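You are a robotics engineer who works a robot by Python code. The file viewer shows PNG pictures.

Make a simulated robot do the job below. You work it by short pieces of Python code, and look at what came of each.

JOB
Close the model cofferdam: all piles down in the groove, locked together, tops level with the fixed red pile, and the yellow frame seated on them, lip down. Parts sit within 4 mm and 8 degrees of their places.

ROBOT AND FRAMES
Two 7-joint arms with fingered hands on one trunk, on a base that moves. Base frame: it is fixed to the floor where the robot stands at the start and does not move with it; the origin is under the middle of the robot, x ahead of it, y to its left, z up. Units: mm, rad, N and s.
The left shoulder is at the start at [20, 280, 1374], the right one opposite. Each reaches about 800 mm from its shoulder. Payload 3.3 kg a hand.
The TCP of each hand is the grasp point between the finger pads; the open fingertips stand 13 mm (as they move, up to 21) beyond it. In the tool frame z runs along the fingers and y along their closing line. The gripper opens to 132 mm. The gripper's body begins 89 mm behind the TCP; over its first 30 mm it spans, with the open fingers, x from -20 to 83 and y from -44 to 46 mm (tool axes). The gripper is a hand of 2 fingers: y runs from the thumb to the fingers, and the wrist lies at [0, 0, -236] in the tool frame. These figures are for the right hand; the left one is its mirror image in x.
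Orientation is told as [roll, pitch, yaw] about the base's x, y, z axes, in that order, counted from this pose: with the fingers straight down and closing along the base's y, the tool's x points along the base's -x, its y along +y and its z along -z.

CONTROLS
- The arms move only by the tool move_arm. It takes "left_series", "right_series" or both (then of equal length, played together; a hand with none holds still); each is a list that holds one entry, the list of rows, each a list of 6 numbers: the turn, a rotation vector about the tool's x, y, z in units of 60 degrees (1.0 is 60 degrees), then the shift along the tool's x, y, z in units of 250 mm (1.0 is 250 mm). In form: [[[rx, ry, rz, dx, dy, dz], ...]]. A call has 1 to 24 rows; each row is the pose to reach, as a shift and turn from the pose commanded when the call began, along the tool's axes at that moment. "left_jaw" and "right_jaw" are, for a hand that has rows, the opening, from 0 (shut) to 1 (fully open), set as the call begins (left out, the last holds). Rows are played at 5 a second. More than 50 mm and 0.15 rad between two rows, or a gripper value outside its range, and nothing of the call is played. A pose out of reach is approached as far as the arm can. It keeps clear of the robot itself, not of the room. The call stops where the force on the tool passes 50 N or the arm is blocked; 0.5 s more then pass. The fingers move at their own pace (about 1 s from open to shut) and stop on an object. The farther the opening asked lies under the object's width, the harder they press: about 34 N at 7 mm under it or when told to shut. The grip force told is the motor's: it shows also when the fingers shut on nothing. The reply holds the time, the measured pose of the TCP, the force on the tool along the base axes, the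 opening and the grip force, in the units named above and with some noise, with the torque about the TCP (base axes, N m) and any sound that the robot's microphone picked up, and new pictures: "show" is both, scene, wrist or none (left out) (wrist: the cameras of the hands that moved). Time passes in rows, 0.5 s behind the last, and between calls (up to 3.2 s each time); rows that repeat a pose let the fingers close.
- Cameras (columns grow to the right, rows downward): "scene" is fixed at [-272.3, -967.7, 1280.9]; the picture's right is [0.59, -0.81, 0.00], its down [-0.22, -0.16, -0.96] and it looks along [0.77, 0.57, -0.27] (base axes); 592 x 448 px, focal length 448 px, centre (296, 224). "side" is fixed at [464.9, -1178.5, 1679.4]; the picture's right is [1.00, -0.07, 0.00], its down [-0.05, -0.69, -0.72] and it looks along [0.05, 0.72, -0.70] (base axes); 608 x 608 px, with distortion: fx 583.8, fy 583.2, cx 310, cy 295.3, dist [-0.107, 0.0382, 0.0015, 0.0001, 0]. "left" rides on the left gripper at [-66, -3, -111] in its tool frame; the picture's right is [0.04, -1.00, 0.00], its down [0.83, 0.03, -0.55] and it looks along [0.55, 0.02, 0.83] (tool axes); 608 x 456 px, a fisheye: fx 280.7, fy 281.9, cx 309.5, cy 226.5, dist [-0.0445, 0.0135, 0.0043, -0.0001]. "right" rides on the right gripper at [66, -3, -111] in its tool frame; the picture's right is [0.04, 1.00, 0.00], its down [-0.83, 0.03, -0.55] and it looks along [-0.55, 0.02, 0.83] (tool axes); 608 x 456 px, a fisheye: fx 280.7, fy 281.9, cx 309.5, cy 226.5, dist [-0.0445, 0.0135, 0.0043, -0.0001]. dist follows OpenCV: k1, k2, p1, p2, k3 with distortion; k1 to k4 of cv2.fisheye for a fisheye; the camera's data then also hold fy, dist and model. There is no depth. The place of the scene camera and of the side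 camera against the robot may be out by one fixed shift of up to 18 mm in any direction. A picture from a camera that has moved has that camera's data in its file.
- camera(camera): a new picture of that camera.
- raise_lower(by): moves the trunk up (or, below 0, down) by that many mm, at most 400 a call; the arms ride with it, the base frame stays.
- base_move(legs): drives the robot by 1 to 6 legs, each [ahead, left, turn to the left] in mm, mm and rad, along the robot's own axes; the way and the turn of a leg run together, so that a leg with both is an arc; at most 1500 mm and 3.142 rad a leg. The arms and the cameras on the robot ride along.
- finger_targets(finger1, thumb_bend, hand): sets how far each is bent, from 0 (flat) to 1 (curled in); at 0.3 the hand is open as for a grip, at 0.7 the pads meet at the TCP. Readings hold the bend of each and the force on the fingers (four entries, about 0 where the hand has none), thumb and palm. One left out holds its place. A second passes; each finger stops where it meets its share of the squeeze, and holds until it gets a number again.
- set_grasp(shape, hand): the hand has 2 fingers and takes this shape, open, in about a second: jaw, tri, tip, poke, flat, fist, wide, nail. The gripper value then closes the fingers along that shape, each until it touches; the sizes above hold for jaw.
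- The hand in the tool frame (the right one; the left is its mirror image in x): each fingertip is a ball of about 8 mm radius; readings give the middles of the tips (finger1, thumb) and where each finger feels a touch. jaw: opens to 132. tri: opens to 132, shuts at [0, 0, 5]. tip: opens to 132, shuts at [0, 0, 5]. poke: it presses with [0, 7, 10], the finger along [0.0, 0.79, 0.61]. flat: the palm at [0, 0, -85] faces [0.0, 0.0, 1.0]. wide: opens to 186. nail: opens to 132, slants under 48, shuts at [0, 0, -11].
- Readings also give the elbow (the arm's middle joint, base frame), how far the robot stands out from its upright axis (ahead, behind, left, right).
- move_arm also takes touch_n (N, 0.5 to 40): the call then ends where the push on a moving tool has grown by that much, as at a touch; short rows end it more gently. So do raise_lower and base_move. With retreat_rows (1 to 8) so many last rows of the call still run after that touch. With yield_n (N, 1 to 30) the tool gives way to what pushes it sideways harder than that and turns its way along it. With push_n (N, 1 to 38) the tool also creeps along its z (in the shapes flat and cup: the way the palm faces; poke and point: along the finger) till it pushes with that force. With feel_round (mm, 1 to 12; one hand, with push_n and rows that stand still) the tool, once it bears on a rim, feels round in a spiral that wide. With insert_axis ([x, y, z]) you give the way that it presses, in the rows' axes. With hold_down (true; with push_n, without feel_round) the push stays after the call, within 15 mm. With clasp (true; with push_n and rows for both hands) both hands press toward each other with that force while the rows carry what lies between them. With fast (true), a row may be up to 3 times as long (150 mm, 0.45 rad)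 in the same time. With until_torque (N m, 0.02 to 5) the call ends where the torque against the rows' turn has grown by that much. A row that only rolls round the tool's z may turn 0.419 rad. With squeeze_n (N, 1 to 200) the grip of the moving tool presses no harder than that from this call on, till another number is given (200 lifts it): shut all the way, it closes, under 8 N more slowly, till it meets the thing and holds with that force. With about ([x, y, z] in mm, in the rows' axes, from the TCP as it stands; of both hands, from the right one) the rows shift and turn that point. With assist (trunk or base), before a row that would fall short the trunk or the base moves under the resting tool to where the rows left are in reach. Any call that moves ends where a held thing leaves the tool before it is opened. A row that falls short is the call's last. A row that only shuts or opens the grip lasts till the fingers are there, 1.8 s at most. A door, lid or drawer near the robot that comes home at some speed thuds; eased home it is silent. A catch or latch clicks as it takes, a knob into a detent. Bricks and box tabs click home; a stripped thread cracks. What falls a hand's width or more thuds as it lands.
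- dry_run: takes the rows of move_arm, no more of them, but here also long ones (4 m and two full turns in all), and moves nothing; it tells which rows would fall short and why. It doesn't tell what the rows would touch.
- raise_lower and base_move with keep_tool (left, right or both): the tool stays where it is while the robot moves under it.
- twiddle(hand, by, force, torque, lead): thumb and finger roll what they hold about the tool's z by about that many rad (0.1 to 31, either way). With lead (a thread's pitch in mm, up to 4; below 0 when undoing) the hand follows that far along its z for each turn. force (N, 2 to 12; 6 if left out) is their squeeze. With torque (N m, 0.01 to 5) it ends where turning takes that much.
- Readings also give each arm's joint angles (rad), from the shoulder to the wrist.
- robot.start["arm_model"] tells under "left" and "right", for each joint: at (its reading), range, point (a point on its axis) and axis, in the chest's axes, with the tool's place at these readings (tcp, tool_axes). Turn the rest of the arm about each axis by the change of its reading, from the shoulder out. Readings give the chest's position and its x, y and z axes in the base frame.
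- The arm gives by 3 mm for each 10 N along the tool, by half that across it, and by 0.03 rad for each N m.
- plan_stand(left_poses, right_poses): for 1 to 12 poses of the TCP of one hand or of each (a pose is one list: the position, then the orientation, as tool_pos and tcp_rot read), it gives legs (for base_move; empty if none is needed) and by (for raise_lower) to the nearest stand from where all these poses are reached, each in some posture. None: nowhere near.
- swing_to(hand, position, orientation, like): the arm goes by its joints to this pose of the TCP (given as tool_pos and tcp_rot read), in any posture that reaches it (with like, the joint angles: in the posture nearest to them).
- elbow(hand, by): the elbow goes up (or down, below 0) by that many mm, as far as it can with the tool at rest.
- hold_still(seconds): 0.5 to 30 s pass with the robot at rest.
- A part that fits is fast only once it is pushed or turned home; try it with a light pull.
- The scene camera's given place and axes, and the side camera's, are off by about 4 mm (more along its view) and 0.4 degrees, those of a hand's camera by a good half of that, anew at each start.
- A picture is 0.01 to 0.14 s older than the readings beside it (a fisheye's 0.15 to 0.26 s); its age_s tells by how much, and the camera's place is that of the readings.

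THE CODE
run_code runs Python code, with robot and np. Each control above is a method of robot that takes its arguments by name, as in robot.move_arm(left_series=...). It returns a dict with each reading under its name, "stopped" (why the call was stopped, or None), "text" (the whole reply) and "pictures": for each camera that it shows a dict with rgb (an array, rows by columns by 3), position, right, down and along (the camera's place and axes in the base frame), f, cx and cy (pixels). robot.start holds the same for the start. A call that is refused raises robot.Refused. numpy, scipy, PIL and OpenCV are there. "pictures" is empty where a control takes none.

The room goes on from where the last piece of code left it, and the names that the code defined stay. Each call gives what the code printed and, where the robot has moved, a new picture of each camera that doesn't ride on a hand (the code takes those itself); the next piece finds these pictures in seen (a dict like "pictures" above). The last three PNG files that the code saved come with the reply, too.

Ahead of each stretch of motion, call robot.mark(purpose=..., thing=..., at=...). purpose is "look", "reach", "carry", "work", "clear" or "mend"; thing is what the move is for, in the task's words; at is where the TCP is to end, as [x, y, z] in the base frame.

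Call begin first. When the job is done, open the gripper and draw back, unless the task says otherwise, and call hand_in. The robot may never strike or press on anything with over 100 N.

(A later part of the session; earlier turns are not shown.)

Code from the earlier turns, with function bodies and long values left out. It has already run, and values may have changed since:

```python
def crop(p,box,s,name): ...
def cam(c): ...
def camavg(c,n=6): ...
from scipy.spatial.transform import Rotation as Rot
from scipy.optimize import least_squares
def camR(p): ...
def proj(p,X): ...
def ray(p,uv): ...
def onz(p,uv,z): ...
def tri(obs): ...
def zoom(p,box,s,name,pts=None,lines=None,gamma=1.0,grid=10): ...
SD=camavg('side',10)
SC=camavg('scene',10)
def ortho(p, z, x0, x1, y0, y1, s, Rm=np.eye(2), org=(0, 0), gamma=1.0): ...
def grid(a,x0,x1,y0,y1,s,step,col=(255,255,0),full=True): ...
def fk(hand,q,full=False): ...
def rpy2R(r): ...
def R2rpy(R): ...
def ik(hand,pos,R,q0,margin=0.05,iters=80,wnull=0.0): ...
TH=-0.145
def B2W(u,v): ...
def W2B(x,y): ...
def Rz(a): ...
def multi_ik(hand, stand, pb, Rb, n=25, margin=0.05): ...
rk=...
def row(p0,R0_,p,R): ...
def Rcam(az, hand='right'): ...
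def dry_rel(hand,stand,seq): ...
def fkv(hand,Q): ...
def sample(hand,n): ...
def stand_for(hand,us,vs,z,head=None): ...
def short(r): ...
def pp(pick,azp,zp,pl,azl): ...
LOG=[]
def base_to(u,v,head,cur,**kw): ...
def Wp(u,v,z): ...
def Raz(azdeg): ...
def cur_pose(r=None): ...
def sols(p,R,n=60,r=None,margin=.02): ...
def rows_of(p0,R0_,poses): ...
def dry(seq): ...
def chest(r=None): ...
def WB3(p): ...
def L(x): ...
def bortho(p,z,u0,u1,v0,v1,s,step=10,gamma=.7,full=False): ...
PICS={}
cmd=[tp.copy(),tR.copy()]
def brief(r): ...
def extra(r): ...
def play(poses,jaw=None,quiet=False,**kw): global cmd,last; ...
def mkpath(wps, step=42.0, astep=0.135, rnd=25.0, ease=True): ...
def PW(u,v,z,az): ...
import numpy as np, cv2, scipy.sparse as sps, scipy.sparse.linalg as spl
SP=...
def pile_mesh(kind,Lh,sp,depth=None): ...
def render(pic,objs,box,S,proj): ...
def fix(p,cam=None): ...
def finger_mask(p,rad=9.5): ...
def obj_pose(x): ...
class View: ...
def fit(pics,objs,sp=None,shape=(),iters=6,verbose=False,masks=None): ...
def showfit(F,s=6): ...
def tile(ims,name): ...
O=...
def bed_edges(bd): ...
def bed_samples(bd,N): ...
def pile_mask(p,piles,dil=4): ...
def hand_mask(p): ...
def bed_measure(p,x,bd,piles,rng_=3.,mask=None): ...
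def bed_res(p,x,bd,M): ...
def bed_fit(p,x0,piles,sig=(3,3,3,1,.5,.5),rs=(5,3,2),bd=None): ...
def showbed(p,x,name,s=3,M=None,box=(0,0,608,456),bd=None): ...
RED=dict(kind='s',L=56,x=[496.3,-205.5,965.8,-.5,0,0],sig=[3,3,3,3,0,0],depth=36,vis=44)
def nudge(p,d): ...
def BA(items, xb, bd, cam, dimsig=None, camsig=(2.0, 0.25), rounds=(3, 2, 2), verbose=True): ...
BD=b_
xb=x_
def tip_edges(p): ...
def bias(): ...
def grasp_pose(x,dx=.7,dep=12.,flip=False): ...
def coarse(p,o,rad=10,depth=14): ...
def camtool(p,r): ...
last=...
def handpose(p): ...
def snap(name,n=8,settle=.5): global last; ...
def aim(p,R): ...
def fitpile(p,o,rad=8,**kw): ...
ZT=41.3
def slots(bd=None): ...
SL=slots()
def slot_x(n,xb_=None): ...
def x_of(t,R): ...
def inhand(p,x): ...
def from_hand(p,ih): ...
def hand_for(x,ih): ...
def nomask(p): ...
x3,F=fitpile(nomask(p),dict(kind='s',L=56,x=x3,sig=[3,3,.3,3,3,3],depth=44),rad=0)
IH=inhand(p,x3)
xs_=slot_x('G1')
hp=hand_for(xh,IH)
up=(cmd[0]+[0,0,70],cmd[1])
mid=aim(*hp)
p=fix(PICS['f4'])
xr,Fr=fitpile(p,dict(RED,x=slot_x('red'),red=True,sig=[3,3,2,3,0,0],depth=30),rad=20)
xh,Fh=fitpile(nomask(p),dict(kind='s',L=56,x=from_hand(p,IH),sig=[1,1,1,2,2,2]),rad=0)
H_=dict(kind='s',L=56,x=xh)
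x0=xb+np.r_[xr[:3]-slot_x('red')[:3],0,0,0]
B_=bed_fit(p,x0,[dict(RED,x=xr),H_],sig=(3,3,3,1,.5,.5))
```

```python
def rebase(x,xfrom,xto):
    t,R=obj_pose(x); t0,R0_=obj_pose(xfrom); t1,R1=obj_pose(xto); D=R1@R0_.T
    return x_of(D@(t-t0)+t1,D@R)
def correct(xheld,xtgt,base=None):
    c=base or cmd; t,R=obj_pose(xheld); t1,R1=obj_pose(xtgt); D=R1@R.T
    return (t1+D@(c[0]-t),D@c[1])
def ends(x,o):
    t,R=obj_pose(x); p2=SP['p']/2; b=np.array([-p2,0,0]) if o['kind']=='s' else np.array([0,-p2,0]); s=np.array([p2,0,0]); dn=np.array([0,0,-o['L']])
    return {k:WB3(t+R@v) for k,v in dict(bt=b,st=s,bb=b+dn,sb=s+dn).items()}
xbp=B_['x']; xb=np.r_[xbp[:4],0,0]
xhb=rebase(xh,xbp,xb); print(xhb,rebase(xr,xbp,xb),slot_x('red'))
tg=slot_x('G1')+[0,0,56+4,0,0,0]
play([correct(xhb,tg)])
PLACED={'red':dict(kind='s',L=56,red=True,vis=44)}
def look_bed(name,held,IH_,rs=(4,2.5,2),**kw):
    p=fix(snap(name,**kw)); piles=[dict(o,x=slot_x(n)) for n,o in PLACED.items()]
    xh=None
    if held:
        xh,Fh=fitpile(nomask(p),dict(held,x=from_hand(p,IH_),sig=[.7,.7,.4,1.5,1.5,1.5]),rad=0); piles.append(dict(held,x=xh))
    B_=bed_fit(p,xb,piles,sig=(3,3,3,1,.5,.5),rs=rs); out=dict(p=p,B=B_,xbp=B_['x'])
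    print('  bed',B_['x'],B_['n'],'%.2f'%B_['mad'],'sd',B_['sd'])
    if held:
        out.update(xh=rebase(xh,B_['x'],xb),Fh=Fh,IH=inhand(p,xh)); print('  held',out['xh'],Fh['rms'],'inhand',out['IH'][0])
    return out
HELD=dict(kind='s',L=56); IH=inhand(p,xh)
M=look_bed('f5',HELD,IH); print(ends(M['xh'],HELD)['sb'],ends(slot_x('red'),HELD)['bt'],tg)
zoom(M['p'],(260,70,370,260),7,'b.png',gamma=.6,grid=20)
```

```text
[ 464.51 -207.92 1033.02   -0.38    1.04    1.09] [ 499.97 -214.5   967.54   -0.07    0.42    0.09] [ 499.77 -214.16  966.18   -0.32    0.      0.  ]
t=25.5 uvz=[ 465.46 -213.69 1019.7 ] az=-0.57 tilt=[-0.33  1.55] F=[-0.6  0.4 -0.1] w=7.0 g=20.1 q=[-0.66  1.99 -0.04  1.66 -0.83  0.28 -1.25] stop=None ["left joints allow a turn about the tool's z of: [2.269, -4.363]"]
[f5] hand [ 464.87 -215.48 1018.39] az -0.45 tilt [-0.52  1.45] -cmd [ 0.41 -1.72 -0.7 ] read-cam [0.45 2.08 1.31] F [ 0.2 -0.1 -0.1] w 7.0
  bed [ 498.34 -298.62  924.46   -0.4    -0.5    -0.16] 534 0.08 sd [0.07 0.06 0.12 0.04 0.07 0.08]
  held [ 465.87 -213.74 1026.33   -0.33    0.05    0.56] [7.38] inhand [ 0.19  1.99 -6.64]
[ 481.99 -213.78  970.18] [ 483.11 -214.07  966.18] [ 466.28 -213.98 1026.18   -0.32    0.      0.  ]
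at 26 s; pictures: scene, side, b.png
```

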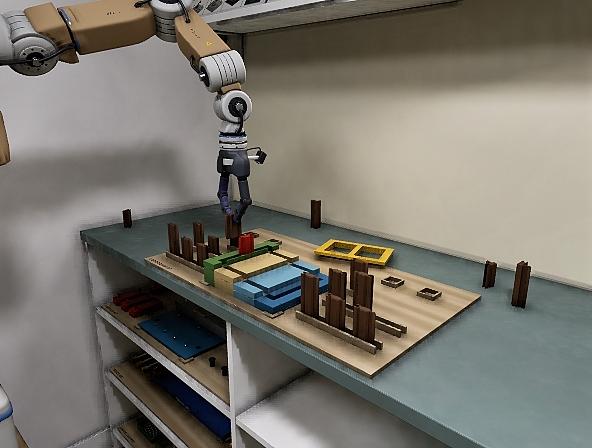

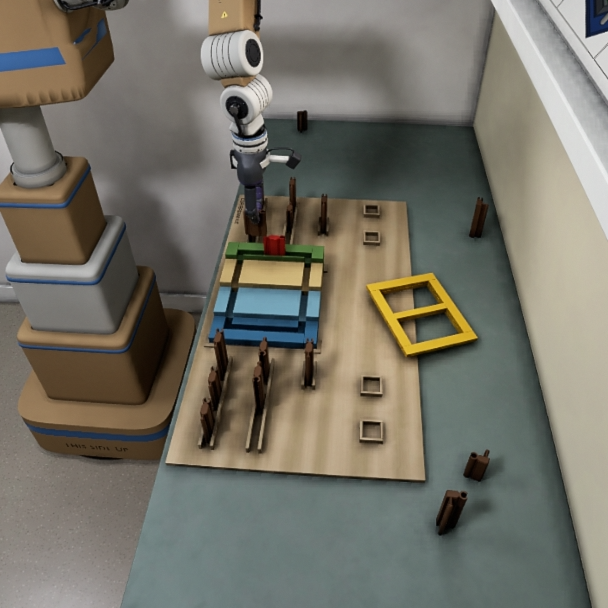

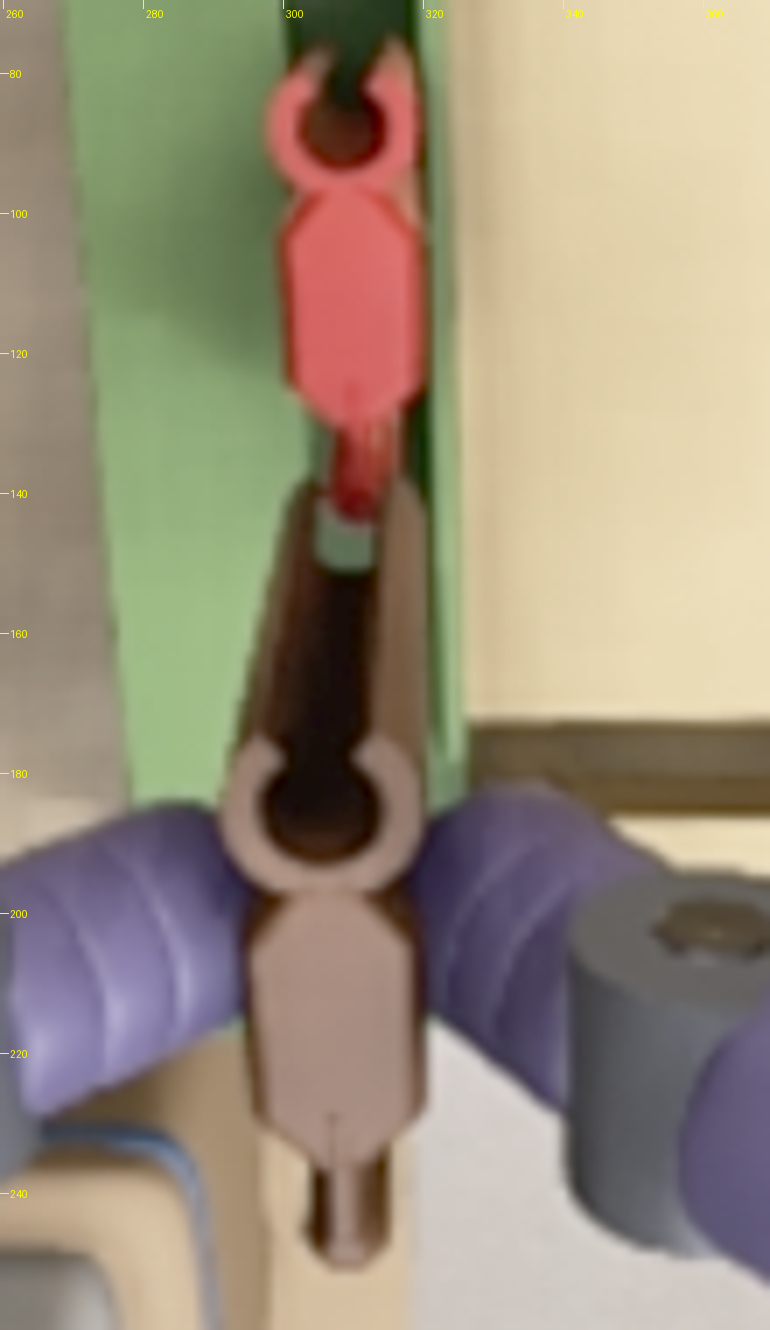

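```python
robot.mark(purpose='carry',thing='short pile',at=L(hand_for(slot_x('G1'),M['IH'])[0]))
c0=correct(M['xh'],tg)
rows=[(c0[0]-[0,0,d],c0[1]) for d in (0.5,2,4,7,11,16,21,26,31,36,40)]
r=play(rows,touch_n=4); print(r['text'].split('\n')[0:6])
IH=M['IH']; M=look_bed('f6',HELD,IH); print(ends(M['xh'],HELD))
zoom(M['p'],(260,70,370,260),7,'b.png',gamma=.6,grid=20)
```

```text
t=28.7 uvz=[ 464.19 -213.97  979.  ] az=-0.34 tilt=[0.12 1.32] F=[-0.1  0.4 -0.2] w=7.1 g=19.9 q=[-0.88  1.98  0.05  1.61 -0.71  0.24 -1.23] stop=None ["left joints allow a turn about the tool's z of: [2.269, -4.363]"]
['time_s: 28.7', 'left_tool_pos: [428.4, -278.8, 979.0]', 'left_tcp_rot: [0.023, -0.002, -0.151]', 'left_contact_force: [-0.1, 0.4, -0.2]', 'left_torque: [0.0, -0.01, 0.02]', 'left_width: 7.1']
[f6] hand [ 464.72 -216.52  978.17] az -0.43 tilt [-0.26  1.19] -cmd [-0.22 -2.51 -0.75] read-cam [-0.52  2.44  0.93] F [ 1.  -0.7 -1.1] w 7.1
  bed [ 497.64 -299.01  924.38   -0.39   -0.4    -0.08] 444 0.09 sd [0.08 0.06 0.11 0.04 0.06 0.07]
  held [ 466.14 -213.97  985.84   -0.43   -1.31    0.48] [5.24] inhand [ 0.28  1.9  -6.49]
{'bt': array([ 449.47, -213.84,  985.98]), 'st': array([ 482.8, -214.1,  985.7]), 'bb': array([ 449.  , -215.12,  929.99]), 'sb': array([ 482.32, -215.37,  929.71])}
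at 29 s; pictures: scene, side, b.png
```

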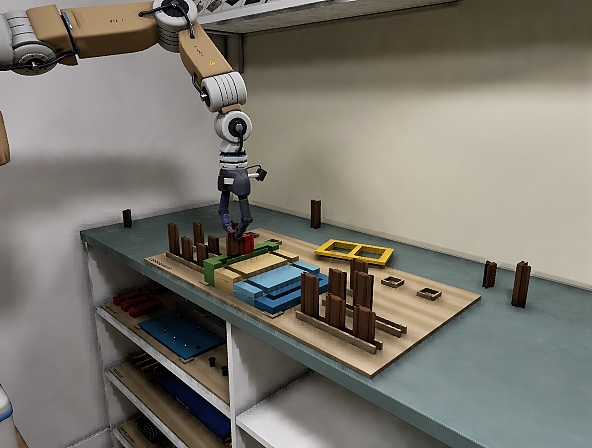

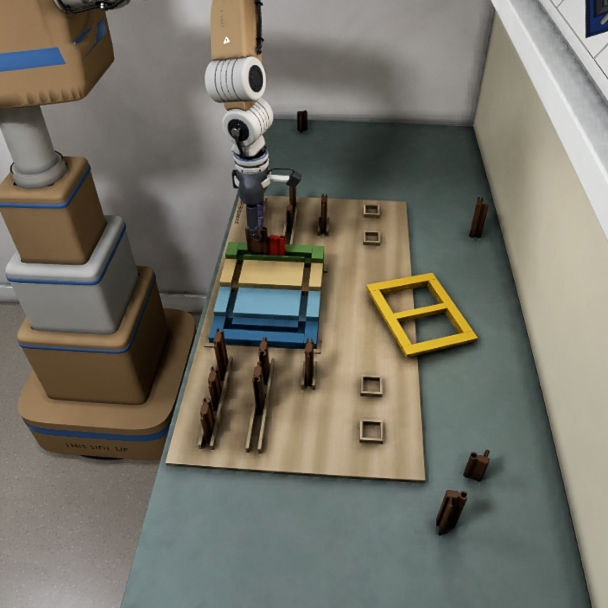

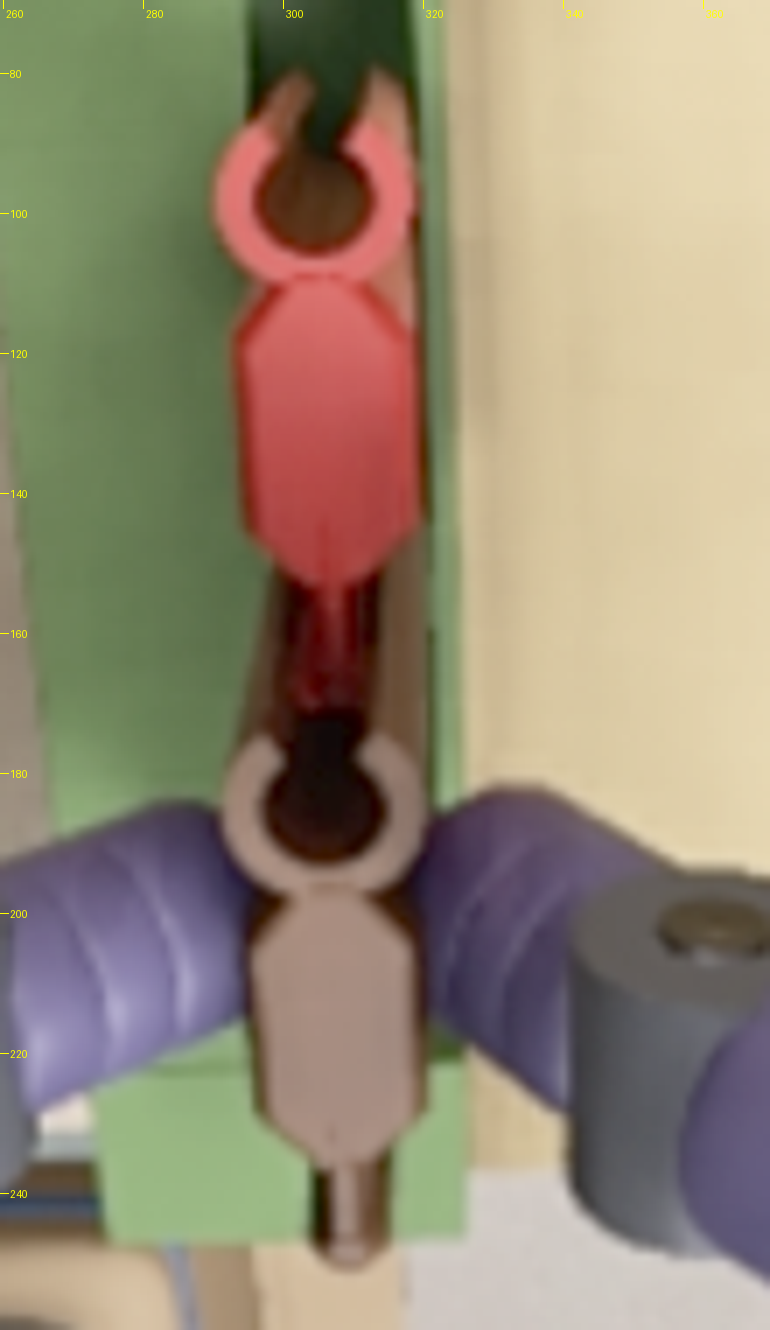

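```python
c0=list(cmd)
rows=[(c0[0]-[0,0,d],c0[1]) for d in (4,8,12,15,17,18.5,19.5,20.5,21.5,22.5)]
r=play(rows,touch_n=3); print(r['text'].split('\n')[0:6],extra(r))
def look_bed(name,held,IH_,rs=(4,2.5,2),threaded=False,**kw):
    p=fix(snap(name,**kw)); piles=[dict(o,x=slot_x(n)) for n,o in PLACED.items()]
    xh=None
    if held:
        o=dict(held,x=from_hand(p,IH_),sig=[.7,.7,.4,1.5,1.5,1.5])
        if threaded: o.update(sig=[.7,.7,.7,1.5,0,0],depth=8)
        xh,Fh=fitpile(nomask(p),o,rad=0); piles.append(dict(held,x=xh))
    B_=bed_fit(p,xb,piles,sig=(3,3,3,1,.5,.5),rs=rs); out=dict(p=p,B=B_,xbp=B_['x'])
    print('  bed',B_['x'],B_['n'],'%.2f'%B_['mad'],'sd',B_['sd'])
    if held:
        out.update(xh=rebase(xh,B_['x'],xb),Fh=Fh,IH=inhand(p,xh)); print('  held',out['xh'],Fh['rms'],'inhand',out['IH'][0])
    return out
M=look_bed('f7',HELD,IH,threaded=True)
zoom(M['p'],(260,70,370,260),7,'b.png',gamma=.6,grid=20)
```

```text
t=31.6 uvz=[ 464.65 -215.73  959.  ] az=-0.34 tilt=[0.12 1.32] F=[0.2 0.3 0. ] w=7.3 g=20.0 q=[-1.    2.    0.1   1.57 -0.65  0.23 -1.22] stop=stopped in row 9 (left hand): the force on the tool changed by as much as was asked; the commanded pose now lies on the row's line, as far along as the tool got ["left joints allow a turn about the tool's z of: [2.269, -4.363]", "stopped in row 9 (left hand): the force on the tool changed by as much as was asked; the commanded pose now lies on the row's line, as far along as the tool got"]
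['time_s: 31.6', 'left_tool_pos: [428.6, -280.6, 959.0]', 'left_tcp_rot: [0.023, -0.002, -0.151]', 'left_contact_force: [0.2, 0.3, 0.0]', 'left_torque: [-0.02, -0.01, 0.02]', 'left_width: 7.3'] ["left joints allow a turn about the tool's z of: [2.269, -4.363]", "stopped in row 9 (left hand): the force on the tool changed by as much as was asked; the commanded pose now lies on the row's line, as far along as the tool got"]
[f7] hand [ 464.7  -215.2   958.78] az -0.46 tilt [-0.18  1.19] -cmd [ 0.05  0.52 -0.22] read-cam [-0.81 -0.13  1.92] F [ 0.2 -0.7  1.8] w 7.3
  bed [ 497.39 -297.09  924.04   -0.41   -0.34   -0.16] 424 0.08 sd [0.07 0.05 0.09 0.04 0.05 0.07]
  held [ 466.41 -214.63  966.61   -0.22   -0.38    0.22] [5.15] inhand [ 0.23  1.67 -6.37]
at 32 s; pictures: scene, side, b.png
```

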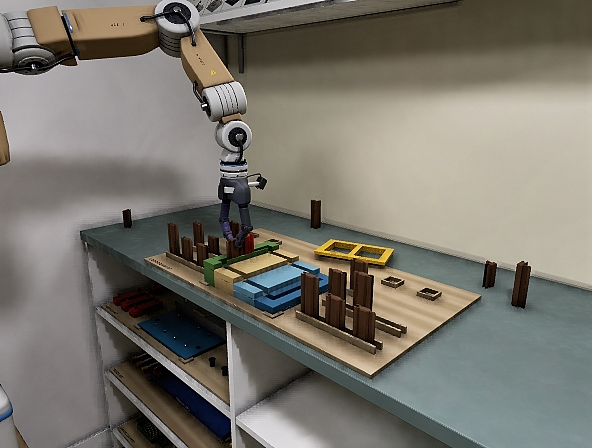

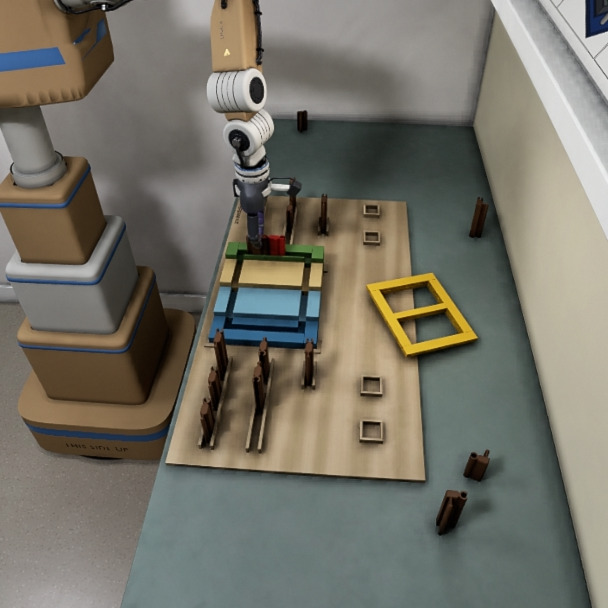

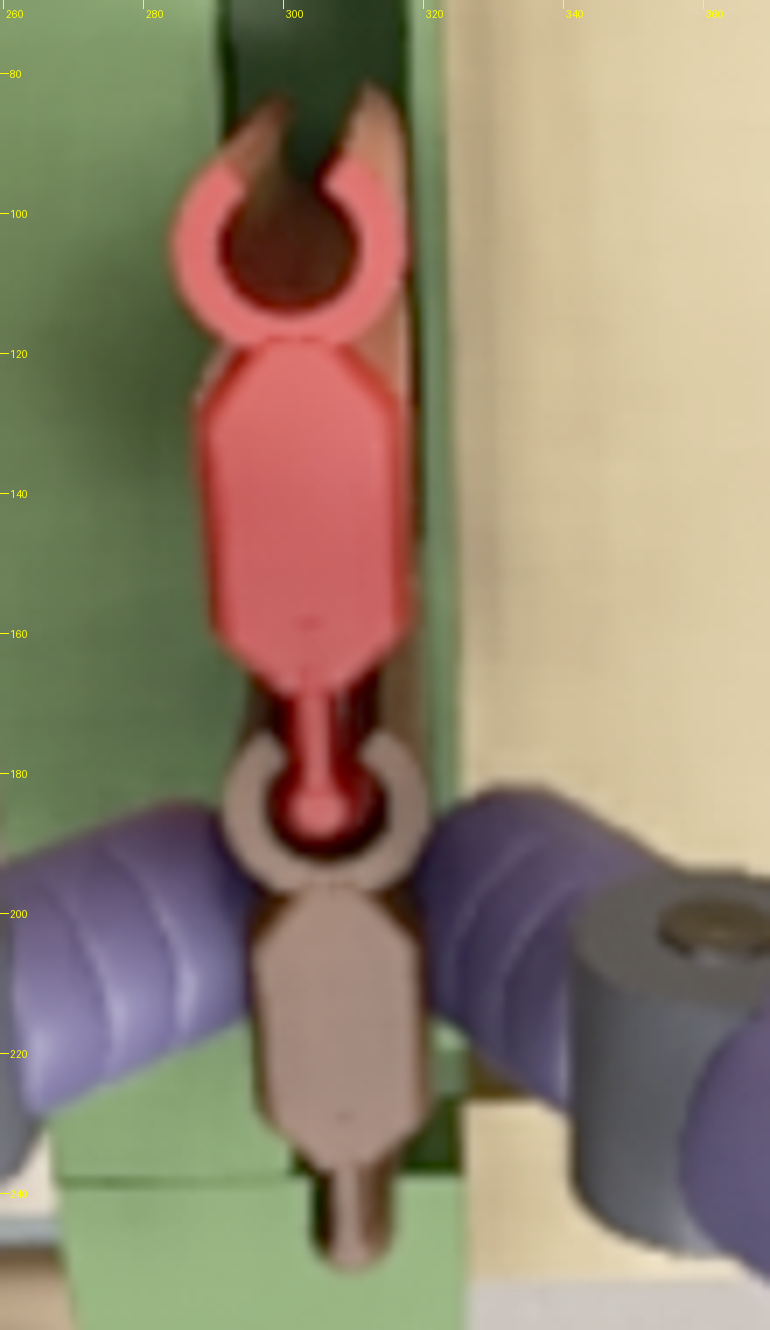

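```python
cmd=[np.r_[c0[0][:2],last['left_tool_pos'][2]],c0[1]]; PICS['f7']['cmd']=[c.copy() for c in cmd]
ZT=41.7
def play(poses,jaw=None,quiet=False,**kw):
    global last,cmd
    for i in range(0,len(poses),24):
        ch=poses[i:i+24]; a=dict(left_series=[rows_of(cmd[0],cmd[1],ch)],**kw)
        if jaw is not None and i==0: a['left_jaw']=float(jaw)
        r=robot.move_arm(**a); last=r; LOG.append((a,r))
        ex=[l for l in extra(r) if 'allow a turn' not in l and not l.startswith('stopped')]
        if not quiet or r['stopped'] or ex: print(brief(r)[:230],ex or '')
        if r['stopped']:
            import re
            m=re.search(r'row (\d+)',r['stopped']); k=int(m.group(1))-1 if m else len(ch)-1; k=min(k,len(ch)-1)
            P=[cmd[0]]+[np.array(c[0],float) for c in ch[:k+1]]; Rl=[cmd[1]]+[c[1] for c in ch[:k+1]]; me=cur_pose(r)[0]; best=None
            for j in range(len(P)-1):
                d=P[j+1]-P[j]; t=np.clip((me-P[j])@d/max(d@d,1e-9),0,1); X=P[j]+t*d
                if best is None or np.linalg.norm(X-me)<best[0]: best=(np.linalg.norm(X-me),X,Rl[j+1] if t>.5 else Rl[j])
            cmd=[best[1],best[2]]; return r
        cmd=[np.array(ch[-1][0],float),ch[-1][1]]
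    return r
xb=np.array([493.0,-294.4,924.5,-.4,0,0]); EP=0; SAM=[]
def add_sample(p,xbp,sd=.35):
    t0,R0_=obj_pose(xbp); t1,R1=obj_pose(xb); D=R1@R0_.T; tp_=D@(p['tp']-t0)+t1; tR_=D@p['tR']
    SAM.append(dict(ep=EP,p=p['cmd'][0],R=p['cmd'][1],e=tp_-p['cmd'][0],er=Rot.from_matrix(tR_@p['cmd'][1].T).as_rotvec(),sd=sd)); return tp_,tR_
def predE(p,R):
    def K(a,b,sc,sd_,sl):
        same=a['ep']==b['ep']; ang=np.linalg.norm(Rot.from_matrix(a['R'].T@b['R']).as_rotvec())
        k=np.exp(-np.sum((a['p']-b['p'])**2)/2/120**2-ang**2/2/1.0**2) if same else 0
        return (sc**2*same+sl**2*k)*np.eye(3)+sd_**2*a['R']@b['R'].T
    q=dict(ep=EP,p=np.array(p),R=R); out=[]
    for key,hyp,ns in (('e',(5,4,.9),1),('er',(.004,.004,.004),.006)):
        Kk=np.block([[K(a,b,*hyp) for b in SAM] for a in SAM])+np.diag(np.repeat([(a['sd']*ns)**2 for a in SAM],3))
        out.append(np.hstack([K(q,b,*hyp) for b in SAM])@np.linalg.solve(Kk,np.concatenate([a[key] for a in SAM])))
    return out
def cmd_for(p,R):
    e,er=predE(p,R); return (np.array(p)-e,Rot.from_rotvec(-er).as_matrix()@R)
PICS['f0']['cmd']=[Wp(508,-117,1070),Raz(90)]; PICS['f1']['cmd']=[Wp(512,-114.5,955),Raz(90)]
BF={}
for nm,x0,sd in [('f0',[495.9,-290,924.4],1.2),('f1',[495.1,-290,924.4],1.2),('f4',[499.3,-297.8,924.8],.35),('f5',[498.3,-298.6,924.5],.35),('f6',[497.6,-299,924.4],.35)]:
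    p=fix(PICS[nm]); x0=np.r_[x0,-.4,0,0]; pl=[dict(RED,x=slot_x('red',x0))]+([dict(HELD,x=from_hand(p,IH))] if nm>'f3' else [])
    B_=bed_fit(p,x0,pl); BF[nm]=B_['x']; add_sample(p,B_['x'],sd); print(nm,B_['x'],WB3(SAM[-1]['e']),np.degrees(WB3(SAM[-1]['er'])))
RK={}
p=fix(PICS['f4'])
for k,(u,v,l,y) in dict(a=(436.8,4,92,90),b=(436.3,-57.9,68,90),c=(435.9,-120,68,270),d=(510,3,80,90),e=(509.5,-58.6,56,270),g=(583.3,-59.3,80,90)).items():
    o=dict(kind='s',L=l,x=rebase([u,v,871.5+l,y-.4,0,0],xb,BF['f4']),sig=[3,3,.3,3,0,0],depth=30)
    x,F=fitpile(p,o,rad=5); RK[k]=dict(kind='s',L=l,x=rebase(x,BF['f4'],xb)); print(k,RK[k]['x'],F['rms'])
```

```text
f0 [ 495.9  -290.01  925.01   -0.35   -0.04   -0.06] [-1.04 -4.21 -2.27] [-0.07  0.34  0.11]
f1 [ 495.17 -289.96  924.33   -0.54    0.03    0.09] [-1.32 -3.09 -0.1 ] [-0.03  0.4   0.11]
f4 [ 499.31 -297.76  924.88   -0.32   -0.42   -0.09] [-4.24  1.41  0.02] [0.55 0.34 0.1 ]
f5 [ 498.34 -298.62  924.46   -0.4    -0.5    -0.16] [-4.68  1.67  0.15] [0.6  0.42 0.03]
f6 [ 497.64 -299.01  924.38   -0.39   -0.4    -0.08] [-4.77  1.73 -0.01] [0.28 0.65 0.02]
a [435.96   3.34 963.5   89.77  -0.    -0.  ] [3.01]
b [435.47 -57.45 939.53  89.2    0.     0.  ] [7.42]
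c [ 435.3  -118.91  939.55  -90.19    0.      0.  ] [5.2]
d [509.88   2.95 951.53  89.82  -0.    -0.  ] [4.94]
e [509.46 -58.4  927.51 -90.34   0.     0.  ] [8.59]
g [583.19 -59.05 951.55  89.75  -0.    -0.  ] [3.12]
at 32 s; pictures: none, as the robot has not moved
```

```python
# calibrate side and scene cameras into the bed-based frame
def calib(pic,ptsuv,piles,d0=np.zeros(6)):
    X=np.array([Wp(*a) for a,b in ptsuv]); U=np.array([b for a,b in ptsuv]); sig=np.array([12,12,12,.5,.5,.5])
    s=least_squares(lambda d:np.r_[((proj(nudge(pic,d),X)-U)/.6).ravel(),d/sig],d0); d=s.x
    for r_ in (2.5,2,1.5):
        M=bed_measure(nudge(pic,d),xb,BD,piles,r_)
        def f(d):
            q=nudge(pic,d); e=bed_res(q,xb,BD,M)/.3
            return np.r_[np.sign(e)*np.sqrt(np.log1p(e**2))*.5,((proj(q,X)-U)/.7).ravel(),d/sig]
        d=least_squares(f,d).x
    q=nudge(pic,d); print(d,M['ok'].sum(),np.median(abs(bed_res(q,xb,BD,M))),np.abs(proj(q,X)-U).mean()); return q
RK['f']=dict(kind='s',L=56,x=np.array([509.0,-119.0,927.5,89.5,0,0]))
allp=[dict(RED,x=slot_x('red'))]+[dict(kind='s',L=92,x=[u,v,963,90,0,0]) for u,v in [(433,-475),(507,-478),(582,-475),(507,-539),(433,-538)]]
pu=[(RK[k]['x'][:3],rk[k]) for k in 'abcdefg']+[(slot_x('red')[:3],rk['red'])]
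SDc=calib(SD,[(a,b[0]) for a,b in pu],allp); SCc=calib(SC,[(a,b[1]) for a,b in pu],allp)
for k in 'hijklm':
    X,r_=tri([(SDc,rk[k][0]),(SCc,rk[k][1])]); print(k,WB3(X),r_)
for k,o in {'cWall top':[(SDc,(479,201)),(SCc,(315,200.5))],'cWall bot':[(SDc,(473,234)),(SCc,(315,226.5))],
 'cLeft top':[(SDc,(301.3,111.8)),(SCc,(126,210))],'cLeft bot':[(SDc,(301.3,129)),(SCc,(127,225.5))],'cNear top':[(SDc,(451,493.5)),(SCc,(521,263))],'cNear2 top':[(SDc,(482,459)),(SCc,(491.5,263))],
 'bench corner':[(SDc,(259,118.2)),(SCc,(80,231))],'wall corner':[(SDc,(472.7,125.7)),(SCc,(233,200))]}.items():
    X,r_=tri(o); print(k,WB3(X),r_)
```

```text
[  1.97  18.67 -13.27  -0.31   0.31  -0.23] 636 0.07125782091439159 0.29765710640164755
[10.39 18.91 -9.21  0.    0.05 -0.3 ] 536 0.10536940964046272 0.43842516747637283
h [ 433.22 -467.63  960.51] [array([0. , 0.1]), array([-0.1, -0.1])]
i [ 432.99 -529.17  936.58] [array([0. , 0.2]), array([-0.1, -0.1])]
j [ 432.43 -590.65  936.72] [array([-0. , -0.1]), array([0.1, 0.1])]
k [ 507.17 -471.52  949.33] [array([-0.1, -0.5]), array([0.3, 0.3])]
l [ 506.81 -530.74  960.53] [array([-0.1, -0.3]), array([0.2, 0.2])]
m [ 580.88 -468.17  948.27] [array([0.1, 0.4]), array([-0.2, -0.2])]
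cWall top [911.7  -48.21 953.7 ] [array([0.1, 0.4]), array([-0.2, -0.2])]
cWall bot [914.81 -47.75 866.02] [array([-0. , -0.1]), array([0.1, 0.1])]
cLeft top [497.91 400.15 917.65] [array([-0., -0.]), array([0., 0.])]
cLeft bot [496.77 401.76 864.79] [array([-0.1, -0.3]), array([0.1, 0.2])]
cNear top [ 785.48 -712.74  953.17] [array([-0., -0.]), array([0., 0.])]
cNear2 top [ 843.46 -636.69  916.54] [array([-0.1, -0.5]), array([0.3, 0.2])]
bench corner [369.18 461.73 862.16] [array([0.1, 0.2]), array([-0.1, -0.2])]
wall corner [985.9  471.03 858.88] [array([-0.1, -0.4]), array([0.2, 0.2])]
at 32 s; pictures: none, as the robot has not moved
```

```python
for a,r in LOG: 
    p,R=cur_pose(r); print(round(r['left_width'],1),WB3(p),r['stands out'],round(r['stands out'][2]-(WB3(p)[0]+111.8),1), round(r['stands out'][0]-(59.2-WB3(p)[1]),1))
def onv(p,uv,v):
    d=ray(p,uv); o=np.array(p['position'],float); n=Rz(TH)[:,1]; return WB3(o+d*(v-o@n)/(d@n))
for uv in [(257.5,209),(312.7,210),(260.5,183),(306.5,183)]: print(onv(SDc,uv,-118))
print(dry([(463,-212,1000,0),(497,380,985,15),(497,400,915,15),(497,385,1030,15),(426,-211,1025,0),(426,-211,960,0),(426,-211,1000,0),(436,-58,990,90),(436,-58,933,90),(436,-58,1040,90),(426,-244,1035,90),(426,-244,960,90),(426,-244,1000,90)]))
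print(dry([(463,-212,1000,0),(436,-119,990,90),(436,-119,933,90),(436,-119,1040,90),(430,-200,1040,0),(426,-277,1035,-90),(426,-277,960,-90),(426,-277,1000,-90)]))
```

```text
40.1 [ 513.21 -114.35  954.6 ] [303.0, 300.0, 693.0, 578.0] 68.0 129.5
22.2 [ 510.33 -117.49  922.  ] [302.0, 300.0, 685.0, 578.0] 62.9 125.3
23.0 [ 511.38 -117.04  920.4 ] [302.0, 300.0, 686.0, 578.0] 62.8 125.8
7.0 [ 511.28 -117.05  920.4 ] [303.0, 300.0, 679.0, 578.0] 55.9 126.7
7.0 [ 461.89 -207.94 1027.6 ] [323.0, 300.0, 670.0, 579.0] 96.3 55.9
7.0 [ 465.46 -213.69 1019.7 ] [329.0, 300.0, 669.0, 579.0] 91.7 56.1
7.1 [ 464.19 -213.97  979.  ] [329.0, 300.0, 669.0, 579.0] 93.0 55.8
7.3 [ 464.65 -215.73  959.  ] [330.0, 300.0, 669.0, 579.0] 92.6 55.1
[ 451.   -118.    961.39]
[ 564.01 -118.    963.87]
[ 461.13 -118.   1024.84]
[ 551.98 -118.   1028.38]
left hand would fall short: row 3, 4, 5, 6, 7, 8, 9, 10, 11, 12, 13 (row 3: joint 1, 3, 4 at its end (1 is at the shoulder); short by 37.0 mm and 0.0 rad; another posture of the arm reaches the last pose; with assist the robot looks for a place from which the rows are in reach)
every row is in reach
at 32 s; pictures: scene, side
```

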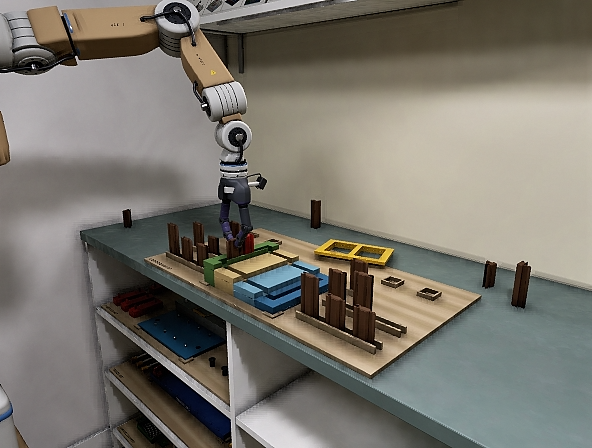

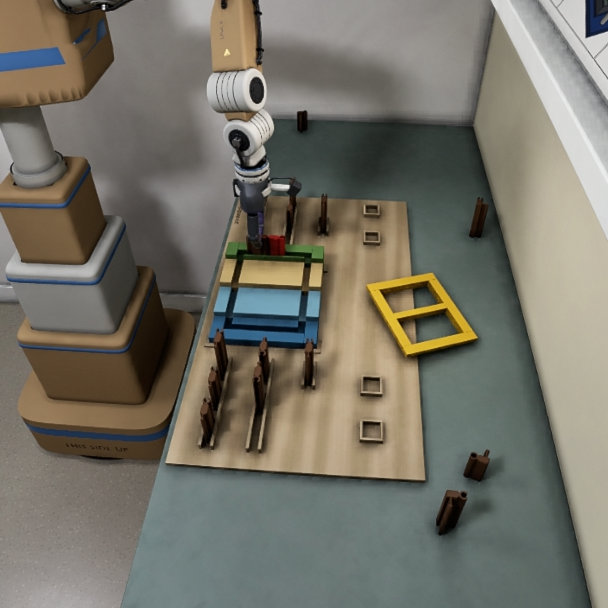

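```python
def dry_sh(seq,du=0,dv=0,dz=0):
    # as if the robot were shifted by (du,dv,dz)
    return dry([(s[0]-du,s[1]-dv,s[2]-dz,s[3]) for s in seq])[:210]
def pk(u,v,top,az,Lh,u2,v2,az2):
    hz=966+Lh+4-7
    return [(u,v,995,az),(u,v,top-7,az),(u,v,hz,az),(u2,v2,hz,az2),(u2,v2,959,az2),(u2,v2,995,az2)]
trip=[(463,-212,1000,0),(497,380,985,15),(497,400,912,15),(497,385,1030,15),(426,-211,1025,0),(426,-211,959,0),(426,-211,1000,0)]
for sh_ in [(0,0,-60),(0,0,-100),(0,0,-140),(40,0,-100),(0,-40,-100)]:
    print(sh_,dry_sh(trip+pk(436,-58,939,90,68,426,-244,90),*sh_))
    print('   ',dry_sh([(463,-212,1000,0)]+pk(510,3,951,90,80,426,-311,90)+pk(583,-59,951,90,80,426,-345,90),*sh_))
```

```text
(0, 0, -60) every row is in reach
    every row is in reach
(0, 0, -100) left hand would fall short: row 4, 5, 6, 7, 8, 9, 10 (row 4: joint 2, 3 at its end (1 is at the shoulder); short by 20.0 mm and 0.0 rad; another posture of the arm reaches the last pose; with assist the robot l
    every row is in reach
(0, 0, -140) left hand would fall short: row 2, 3, 4, 5 (row 2: joint 2, 5 at its end (1 is at the shoulder); short by 284.0 mm and 0.122 rad; another posture of the arm reaches the last pose; with assist the robot looks fo
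    every row is in reach
(40, 0, -100) left hand would fall short: row 2, 3, 4, 5, 6, 7, 8, 9, 10, 11, 12, 13 (row 2: joint 2, 3 at its end (1 is at the shoulder); short by 63.0 mm and 0.017 rad; another posture of the arm reaches the last pose; wit
    every row is in reach
(0, -40, -100) left hand would fall short: row 3, 5, 6, 7, 8, 9, 10, 11, 12, 13 (row 3: joint 3, 7 at its end (1 is at the shoulder); short by 12.0 mm and 0.017 rad; another posture of the arm reaches the last pose; with assi
    every row is in reach
at 32 s; pictures: scene, side
```

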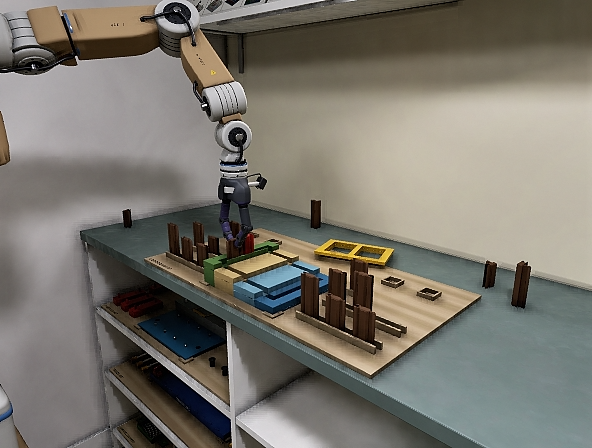

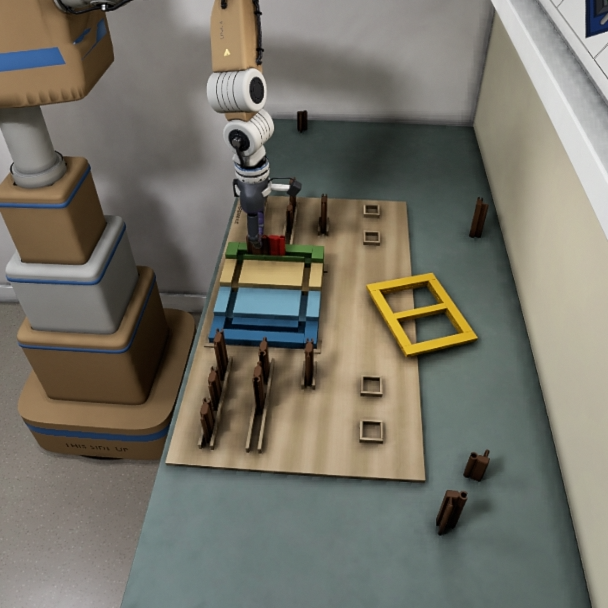

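```python
def Rt(az,lean=0.):
    # lean>0: the top of the hand leans toward the camera's side
    a=np.radians(az)+TH; return Rot.from_rotvec(np.radians(lean)*np.array([-np.sin(a),np.cos(a),0])).as_matrix()@Raz(az)
def dry(seq):
    p0,R0_=cmd; return short(robot.dry_run(left_series=[rows_of(p0,R0_,[(Wp(*s[:3]),Rt(*s[3:])) for s in seq])]))
def dry_sh(seq,du=0,dv=0,dz=0): return dry([(s[0]-du,s[1]-dv,s[2]-dz,*s[3:]) for s in seq])[:230]
seq=[(463,-212,995,0)]+pk(509,-58,927,90,56,526,-211,180)+[(560,100,1000,240),(505,395,950,285,8),(505,403,912,285,8),(505,395,1000,285,8),(570,100,1025,230,8),(560,-218,1025,180,8),(560,-218,959,180,8),(560,-218,1000,180,8)]
for dz in (0,-40,-60,-80,-100,-120): print(dz,dry_sh(seq,0,0,dz))
```

```text
0 every row is in reach
-40 every row is in reach
-60 every row is in reach
-80 every row is in reach
-100 every row is in reach
-120 every row is in reach
at 32 s; pictures: scene, side
```

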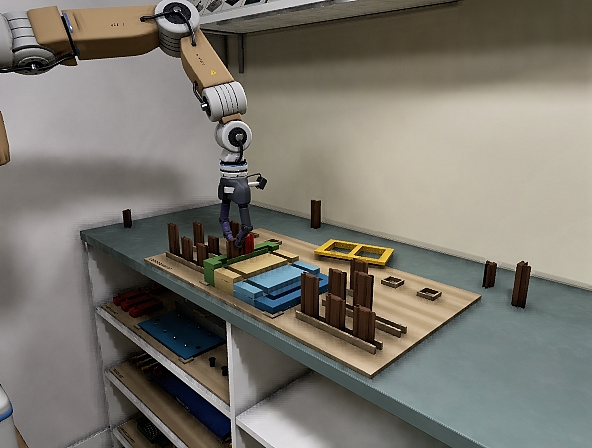

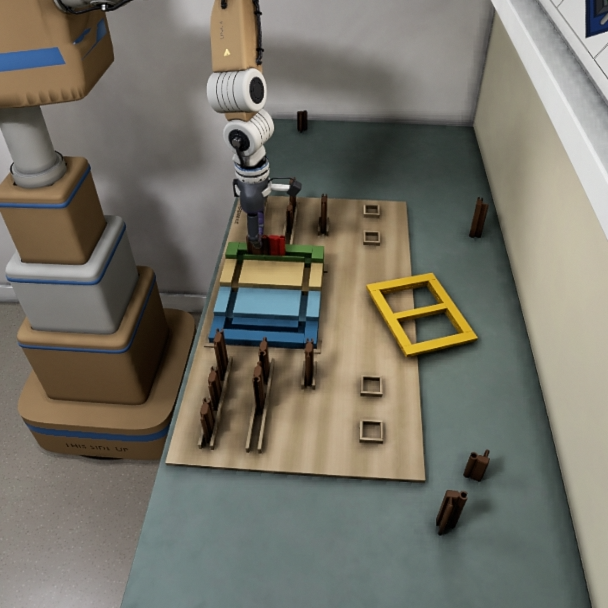

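```python
def azof(R): return np.degrees(np.arctan2(-R[1,0],-R[0,0])-TH)
def fit_placed(p,xbp,names,ctx=None,depth=12,sig=(1.5,1.5,1.5,3,0,0),xs=None):
    objs=[]
    for n,o in PLACED.items():
        x=(xs or {}).get(n,o.get('x',slot_x(n)))
        if n in names or min(np.linalg.norm(slot_x(n)[:2]-slot_x(m)[:2]) for m in names)<40:
            objs.append(dict(kind=o['kind'],L=o['L'],x=rebase(x,xb,xbp),sig=list(sig),depth=depth,fit=n in names,name=n))
    F=fit([p],objs); return {o['name']:rebase(x,xbp,xb) for o,x in zip(objs,F['x']) if o['fit']},F
def dev(n,x):
    s=slot_x(n); d=x-s; d[3]=(d[3]+180)%360-180; a=np.radians(s[3]); return np.array([d[0]*np.cos(a)+d[1]*np.sin(a),-d[0]*np.sin(a)+d[1]*np.cos(a),d[2],d[3]])
def release(slot,held,thing,w=27,rise=36):
    tgt=cmd[0]+[0,0,rise]
    robot.mark(purpose='clear',thing=thing,at=L(tgt))
    c=[x.copy() for x in cmd]
    play([tuple(c),tuple(c)]+[(c[0]+[0,0,rise*f],c[1]) for f in (.2,.6,1.)],jaw=w/132,quiet=True)
    PLACED[slot]=dict(kind=held['kind'],L=held['L'],vis=held['L']-12)
    M=look_bed('rel_'+slot,None,None,settle=0,rs=(6,4,2.5,2))
    xs,F=fit_placed(M['p'],M['xbp'],[slot]); PLACED[slot]['x']=xs[slot]; print('  placed',slot,'along,across,up,yaw',dev(slot,xs[slot]),F['rms'])
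    M['F']=F; return M
def yawpath(p1,R1,az_to,via=(),zsafe=None,**kw):
    # waypoints with the turn spread along the way; az_to is unwrapped against AZ[0]
    P=[cmd[0]]+[np.array(v,float) for v in via]+[np.array(p1,float)]
    w=np.array([np.linalg.norm((b-a)[:2]) for a,b in zip(P,P[1:])]); f=np.cumsum(w)/max(w.sum(),1e-6)
    daz=np.radians(az_to-AZ[0]); Rres=Rot.from_matrix((Rz(daz)@cmd[1]).T@R1).as_rotvec(); W=[]; f0=0; pa=P[0]
    for pb,f1 in zip(P[1:],f):
        n=max(1,int(np.ceil(abs(daz*(f1-f0))/1.2)))
        for k in range(1,n+1):
            g=f0+(f1-f0)*k/n; W.append((pa+(pb-pa)*k/n,Rz(daz*g)@cmd[1]@Rot.from_rotvec(Rres*g).as_matrix()))
        f0=f1; pa=pb
    return mkpath(W,**kw)
AZ=[0.]
def drypath(rows,more=()):
    k=max(1,int(np.ceil(len(rows)/(24-len(more))))); rs=rows[::-1][::k][::-1]+list(more)
    return short(robot.dry_run(left_series=[rows_of(cmd[0],cmd[1],rs)]))
def go(rows,az_to,more=(),**kw):
    t=drypath(rows,more)
    if not t.startswith('every'): raise RuntimeError(t)
    r=play(rows,**kw); AZ[0]=az_to
    if r['stopped']: raise RuntimeError(r['stopped'])
    return r
GX,GY,GZ=-3.5,1.3,-7.   # where the flat's middle is to lie in the hand frame
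def hand_at(x,az_rel,lean=0.,gx=.7,gz=GZ,gy=GY):
    t,R=obj_pose(x); Rh=Rt(x[3]+az_rel,lean); g=t+R@np.array([gx,0,gz-5.])
    return g-Rh@np.array([GX,gy,5.]),Rh
def to_pick(o,az,thing,az_rel,via=(),w=30,up=26,**kw):
    hp,hR=hand_at(o['x'],az_rel,**kw); c=cmd_for(hp+[0,0,up],hR)
    robot.mark(purpose='reach',thing=thing,at=L(hp))
    via=list(via)+[np.r_[c[0][:2],max(995,c[0][2]+5)]]
    rows=yawpath(c[0],c[1],az,via,rnd=30); go(rows,az,more=[(c[0]-[0,0,up],c[1])],jaw=w/132)
def see_pick(name,o,rad=14):
    p=fix(snap(name)); e,er=predE(*cmd); x0=np.array(o['x'],float); x0[:3]+=WB3(p['tp']-(cmd[0]+e))
    x,F=fitpile(p,dict(o,x=x0,sig=[3,3,.7,4,0,0],depth=24),rad=rad); print('  pile',x,'vs expected',(x-x0)[:4],F['rms'],F['sd'][0][:4]); return p,x,F
def grip(p,x,az_rel,squeeze=20,**kw):
    hp,hR=hand_at(x,az_rel,**kw); D=hR@p['tR'].T
    c=(cmd[0]+hp-p['tp'],D@cmd[1]); d=c[0]-cmd[0]
    rows=[(cmd[0]+np.r_[d[:2]*a,d[2]*b],c[1]) for a,b in ((.7,.2),(1,.55),(1,.87),(1,1))]
    r=play(rows,quiet=True)
    if r['stopped']: raise RuntimeError(r['stopped'])
    r=play([tuple(cmd)]*3,jaw=0,squeeze_n=squeeze); print('  tips',r['left_fingertips'])
    t,R=obj_pose(x); return hR.T@(t-hp),hR.T@R
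PLACED['red']['x']=slot_x('red')
M=release('G1',HELD,'short pile'); tile(showfit(M['F']),'a.png')
to_pick(RK['e'],90,'second short pile',180)
p,x,F=see_pick('e0',RK['e']); tile([zoom(p,(220,100,400,280),4,'b.png',gamma=.7,grid=20)]+showfit(F),'b.png')
```

```text
[rel_G1] hand [ 465.58 -214.73  995.31] az -0.41 tilt [0.16 1.5 ] -cmd [ 0.63 -0.72 -1.39] read-cam [-0.37  0.7  -0.51] F [ 0.   0.3 -0.2] w 26.9
  bed [ 498.19 -296.79  926.3    -0.27   -0.11   -0.14] 487 0.08 sd [0.07 0.06 0.11 0.04 0.06 0.08]
  placed G1 along,across,up,yaw [ 0.21 -0.71  0.51 -0.02] [5.95]
t=37.4 uvz=[512.92 -56.99 946.2 ] az=89.55 tilt=[0.35 0.28] F=[-0.5 -0.5 -0.4] w=29.4 g=0.1 q=[ 0.1   1.84 -1.2   1.73 -0.47  0.12  0.04] stop=None 
[e0] hand [513.74 -57.66 944.83] az 89.55 tilt [0.32 0.14] -cmd [ 1.68  1.5  -2.2 ] read-cam [-0.82  0.68  1.57] F [-0.1  0.4 -0.6] w 29.4
  pile [512.71 -53.01 925.93 -90.3    0.     0.  ] vs expected [0.23 0.45 0.09 0.04] [7.83] [0.03 0.2  0.38 0.18]
at 38 s; pictures: scene, side, a.png, b.png
```

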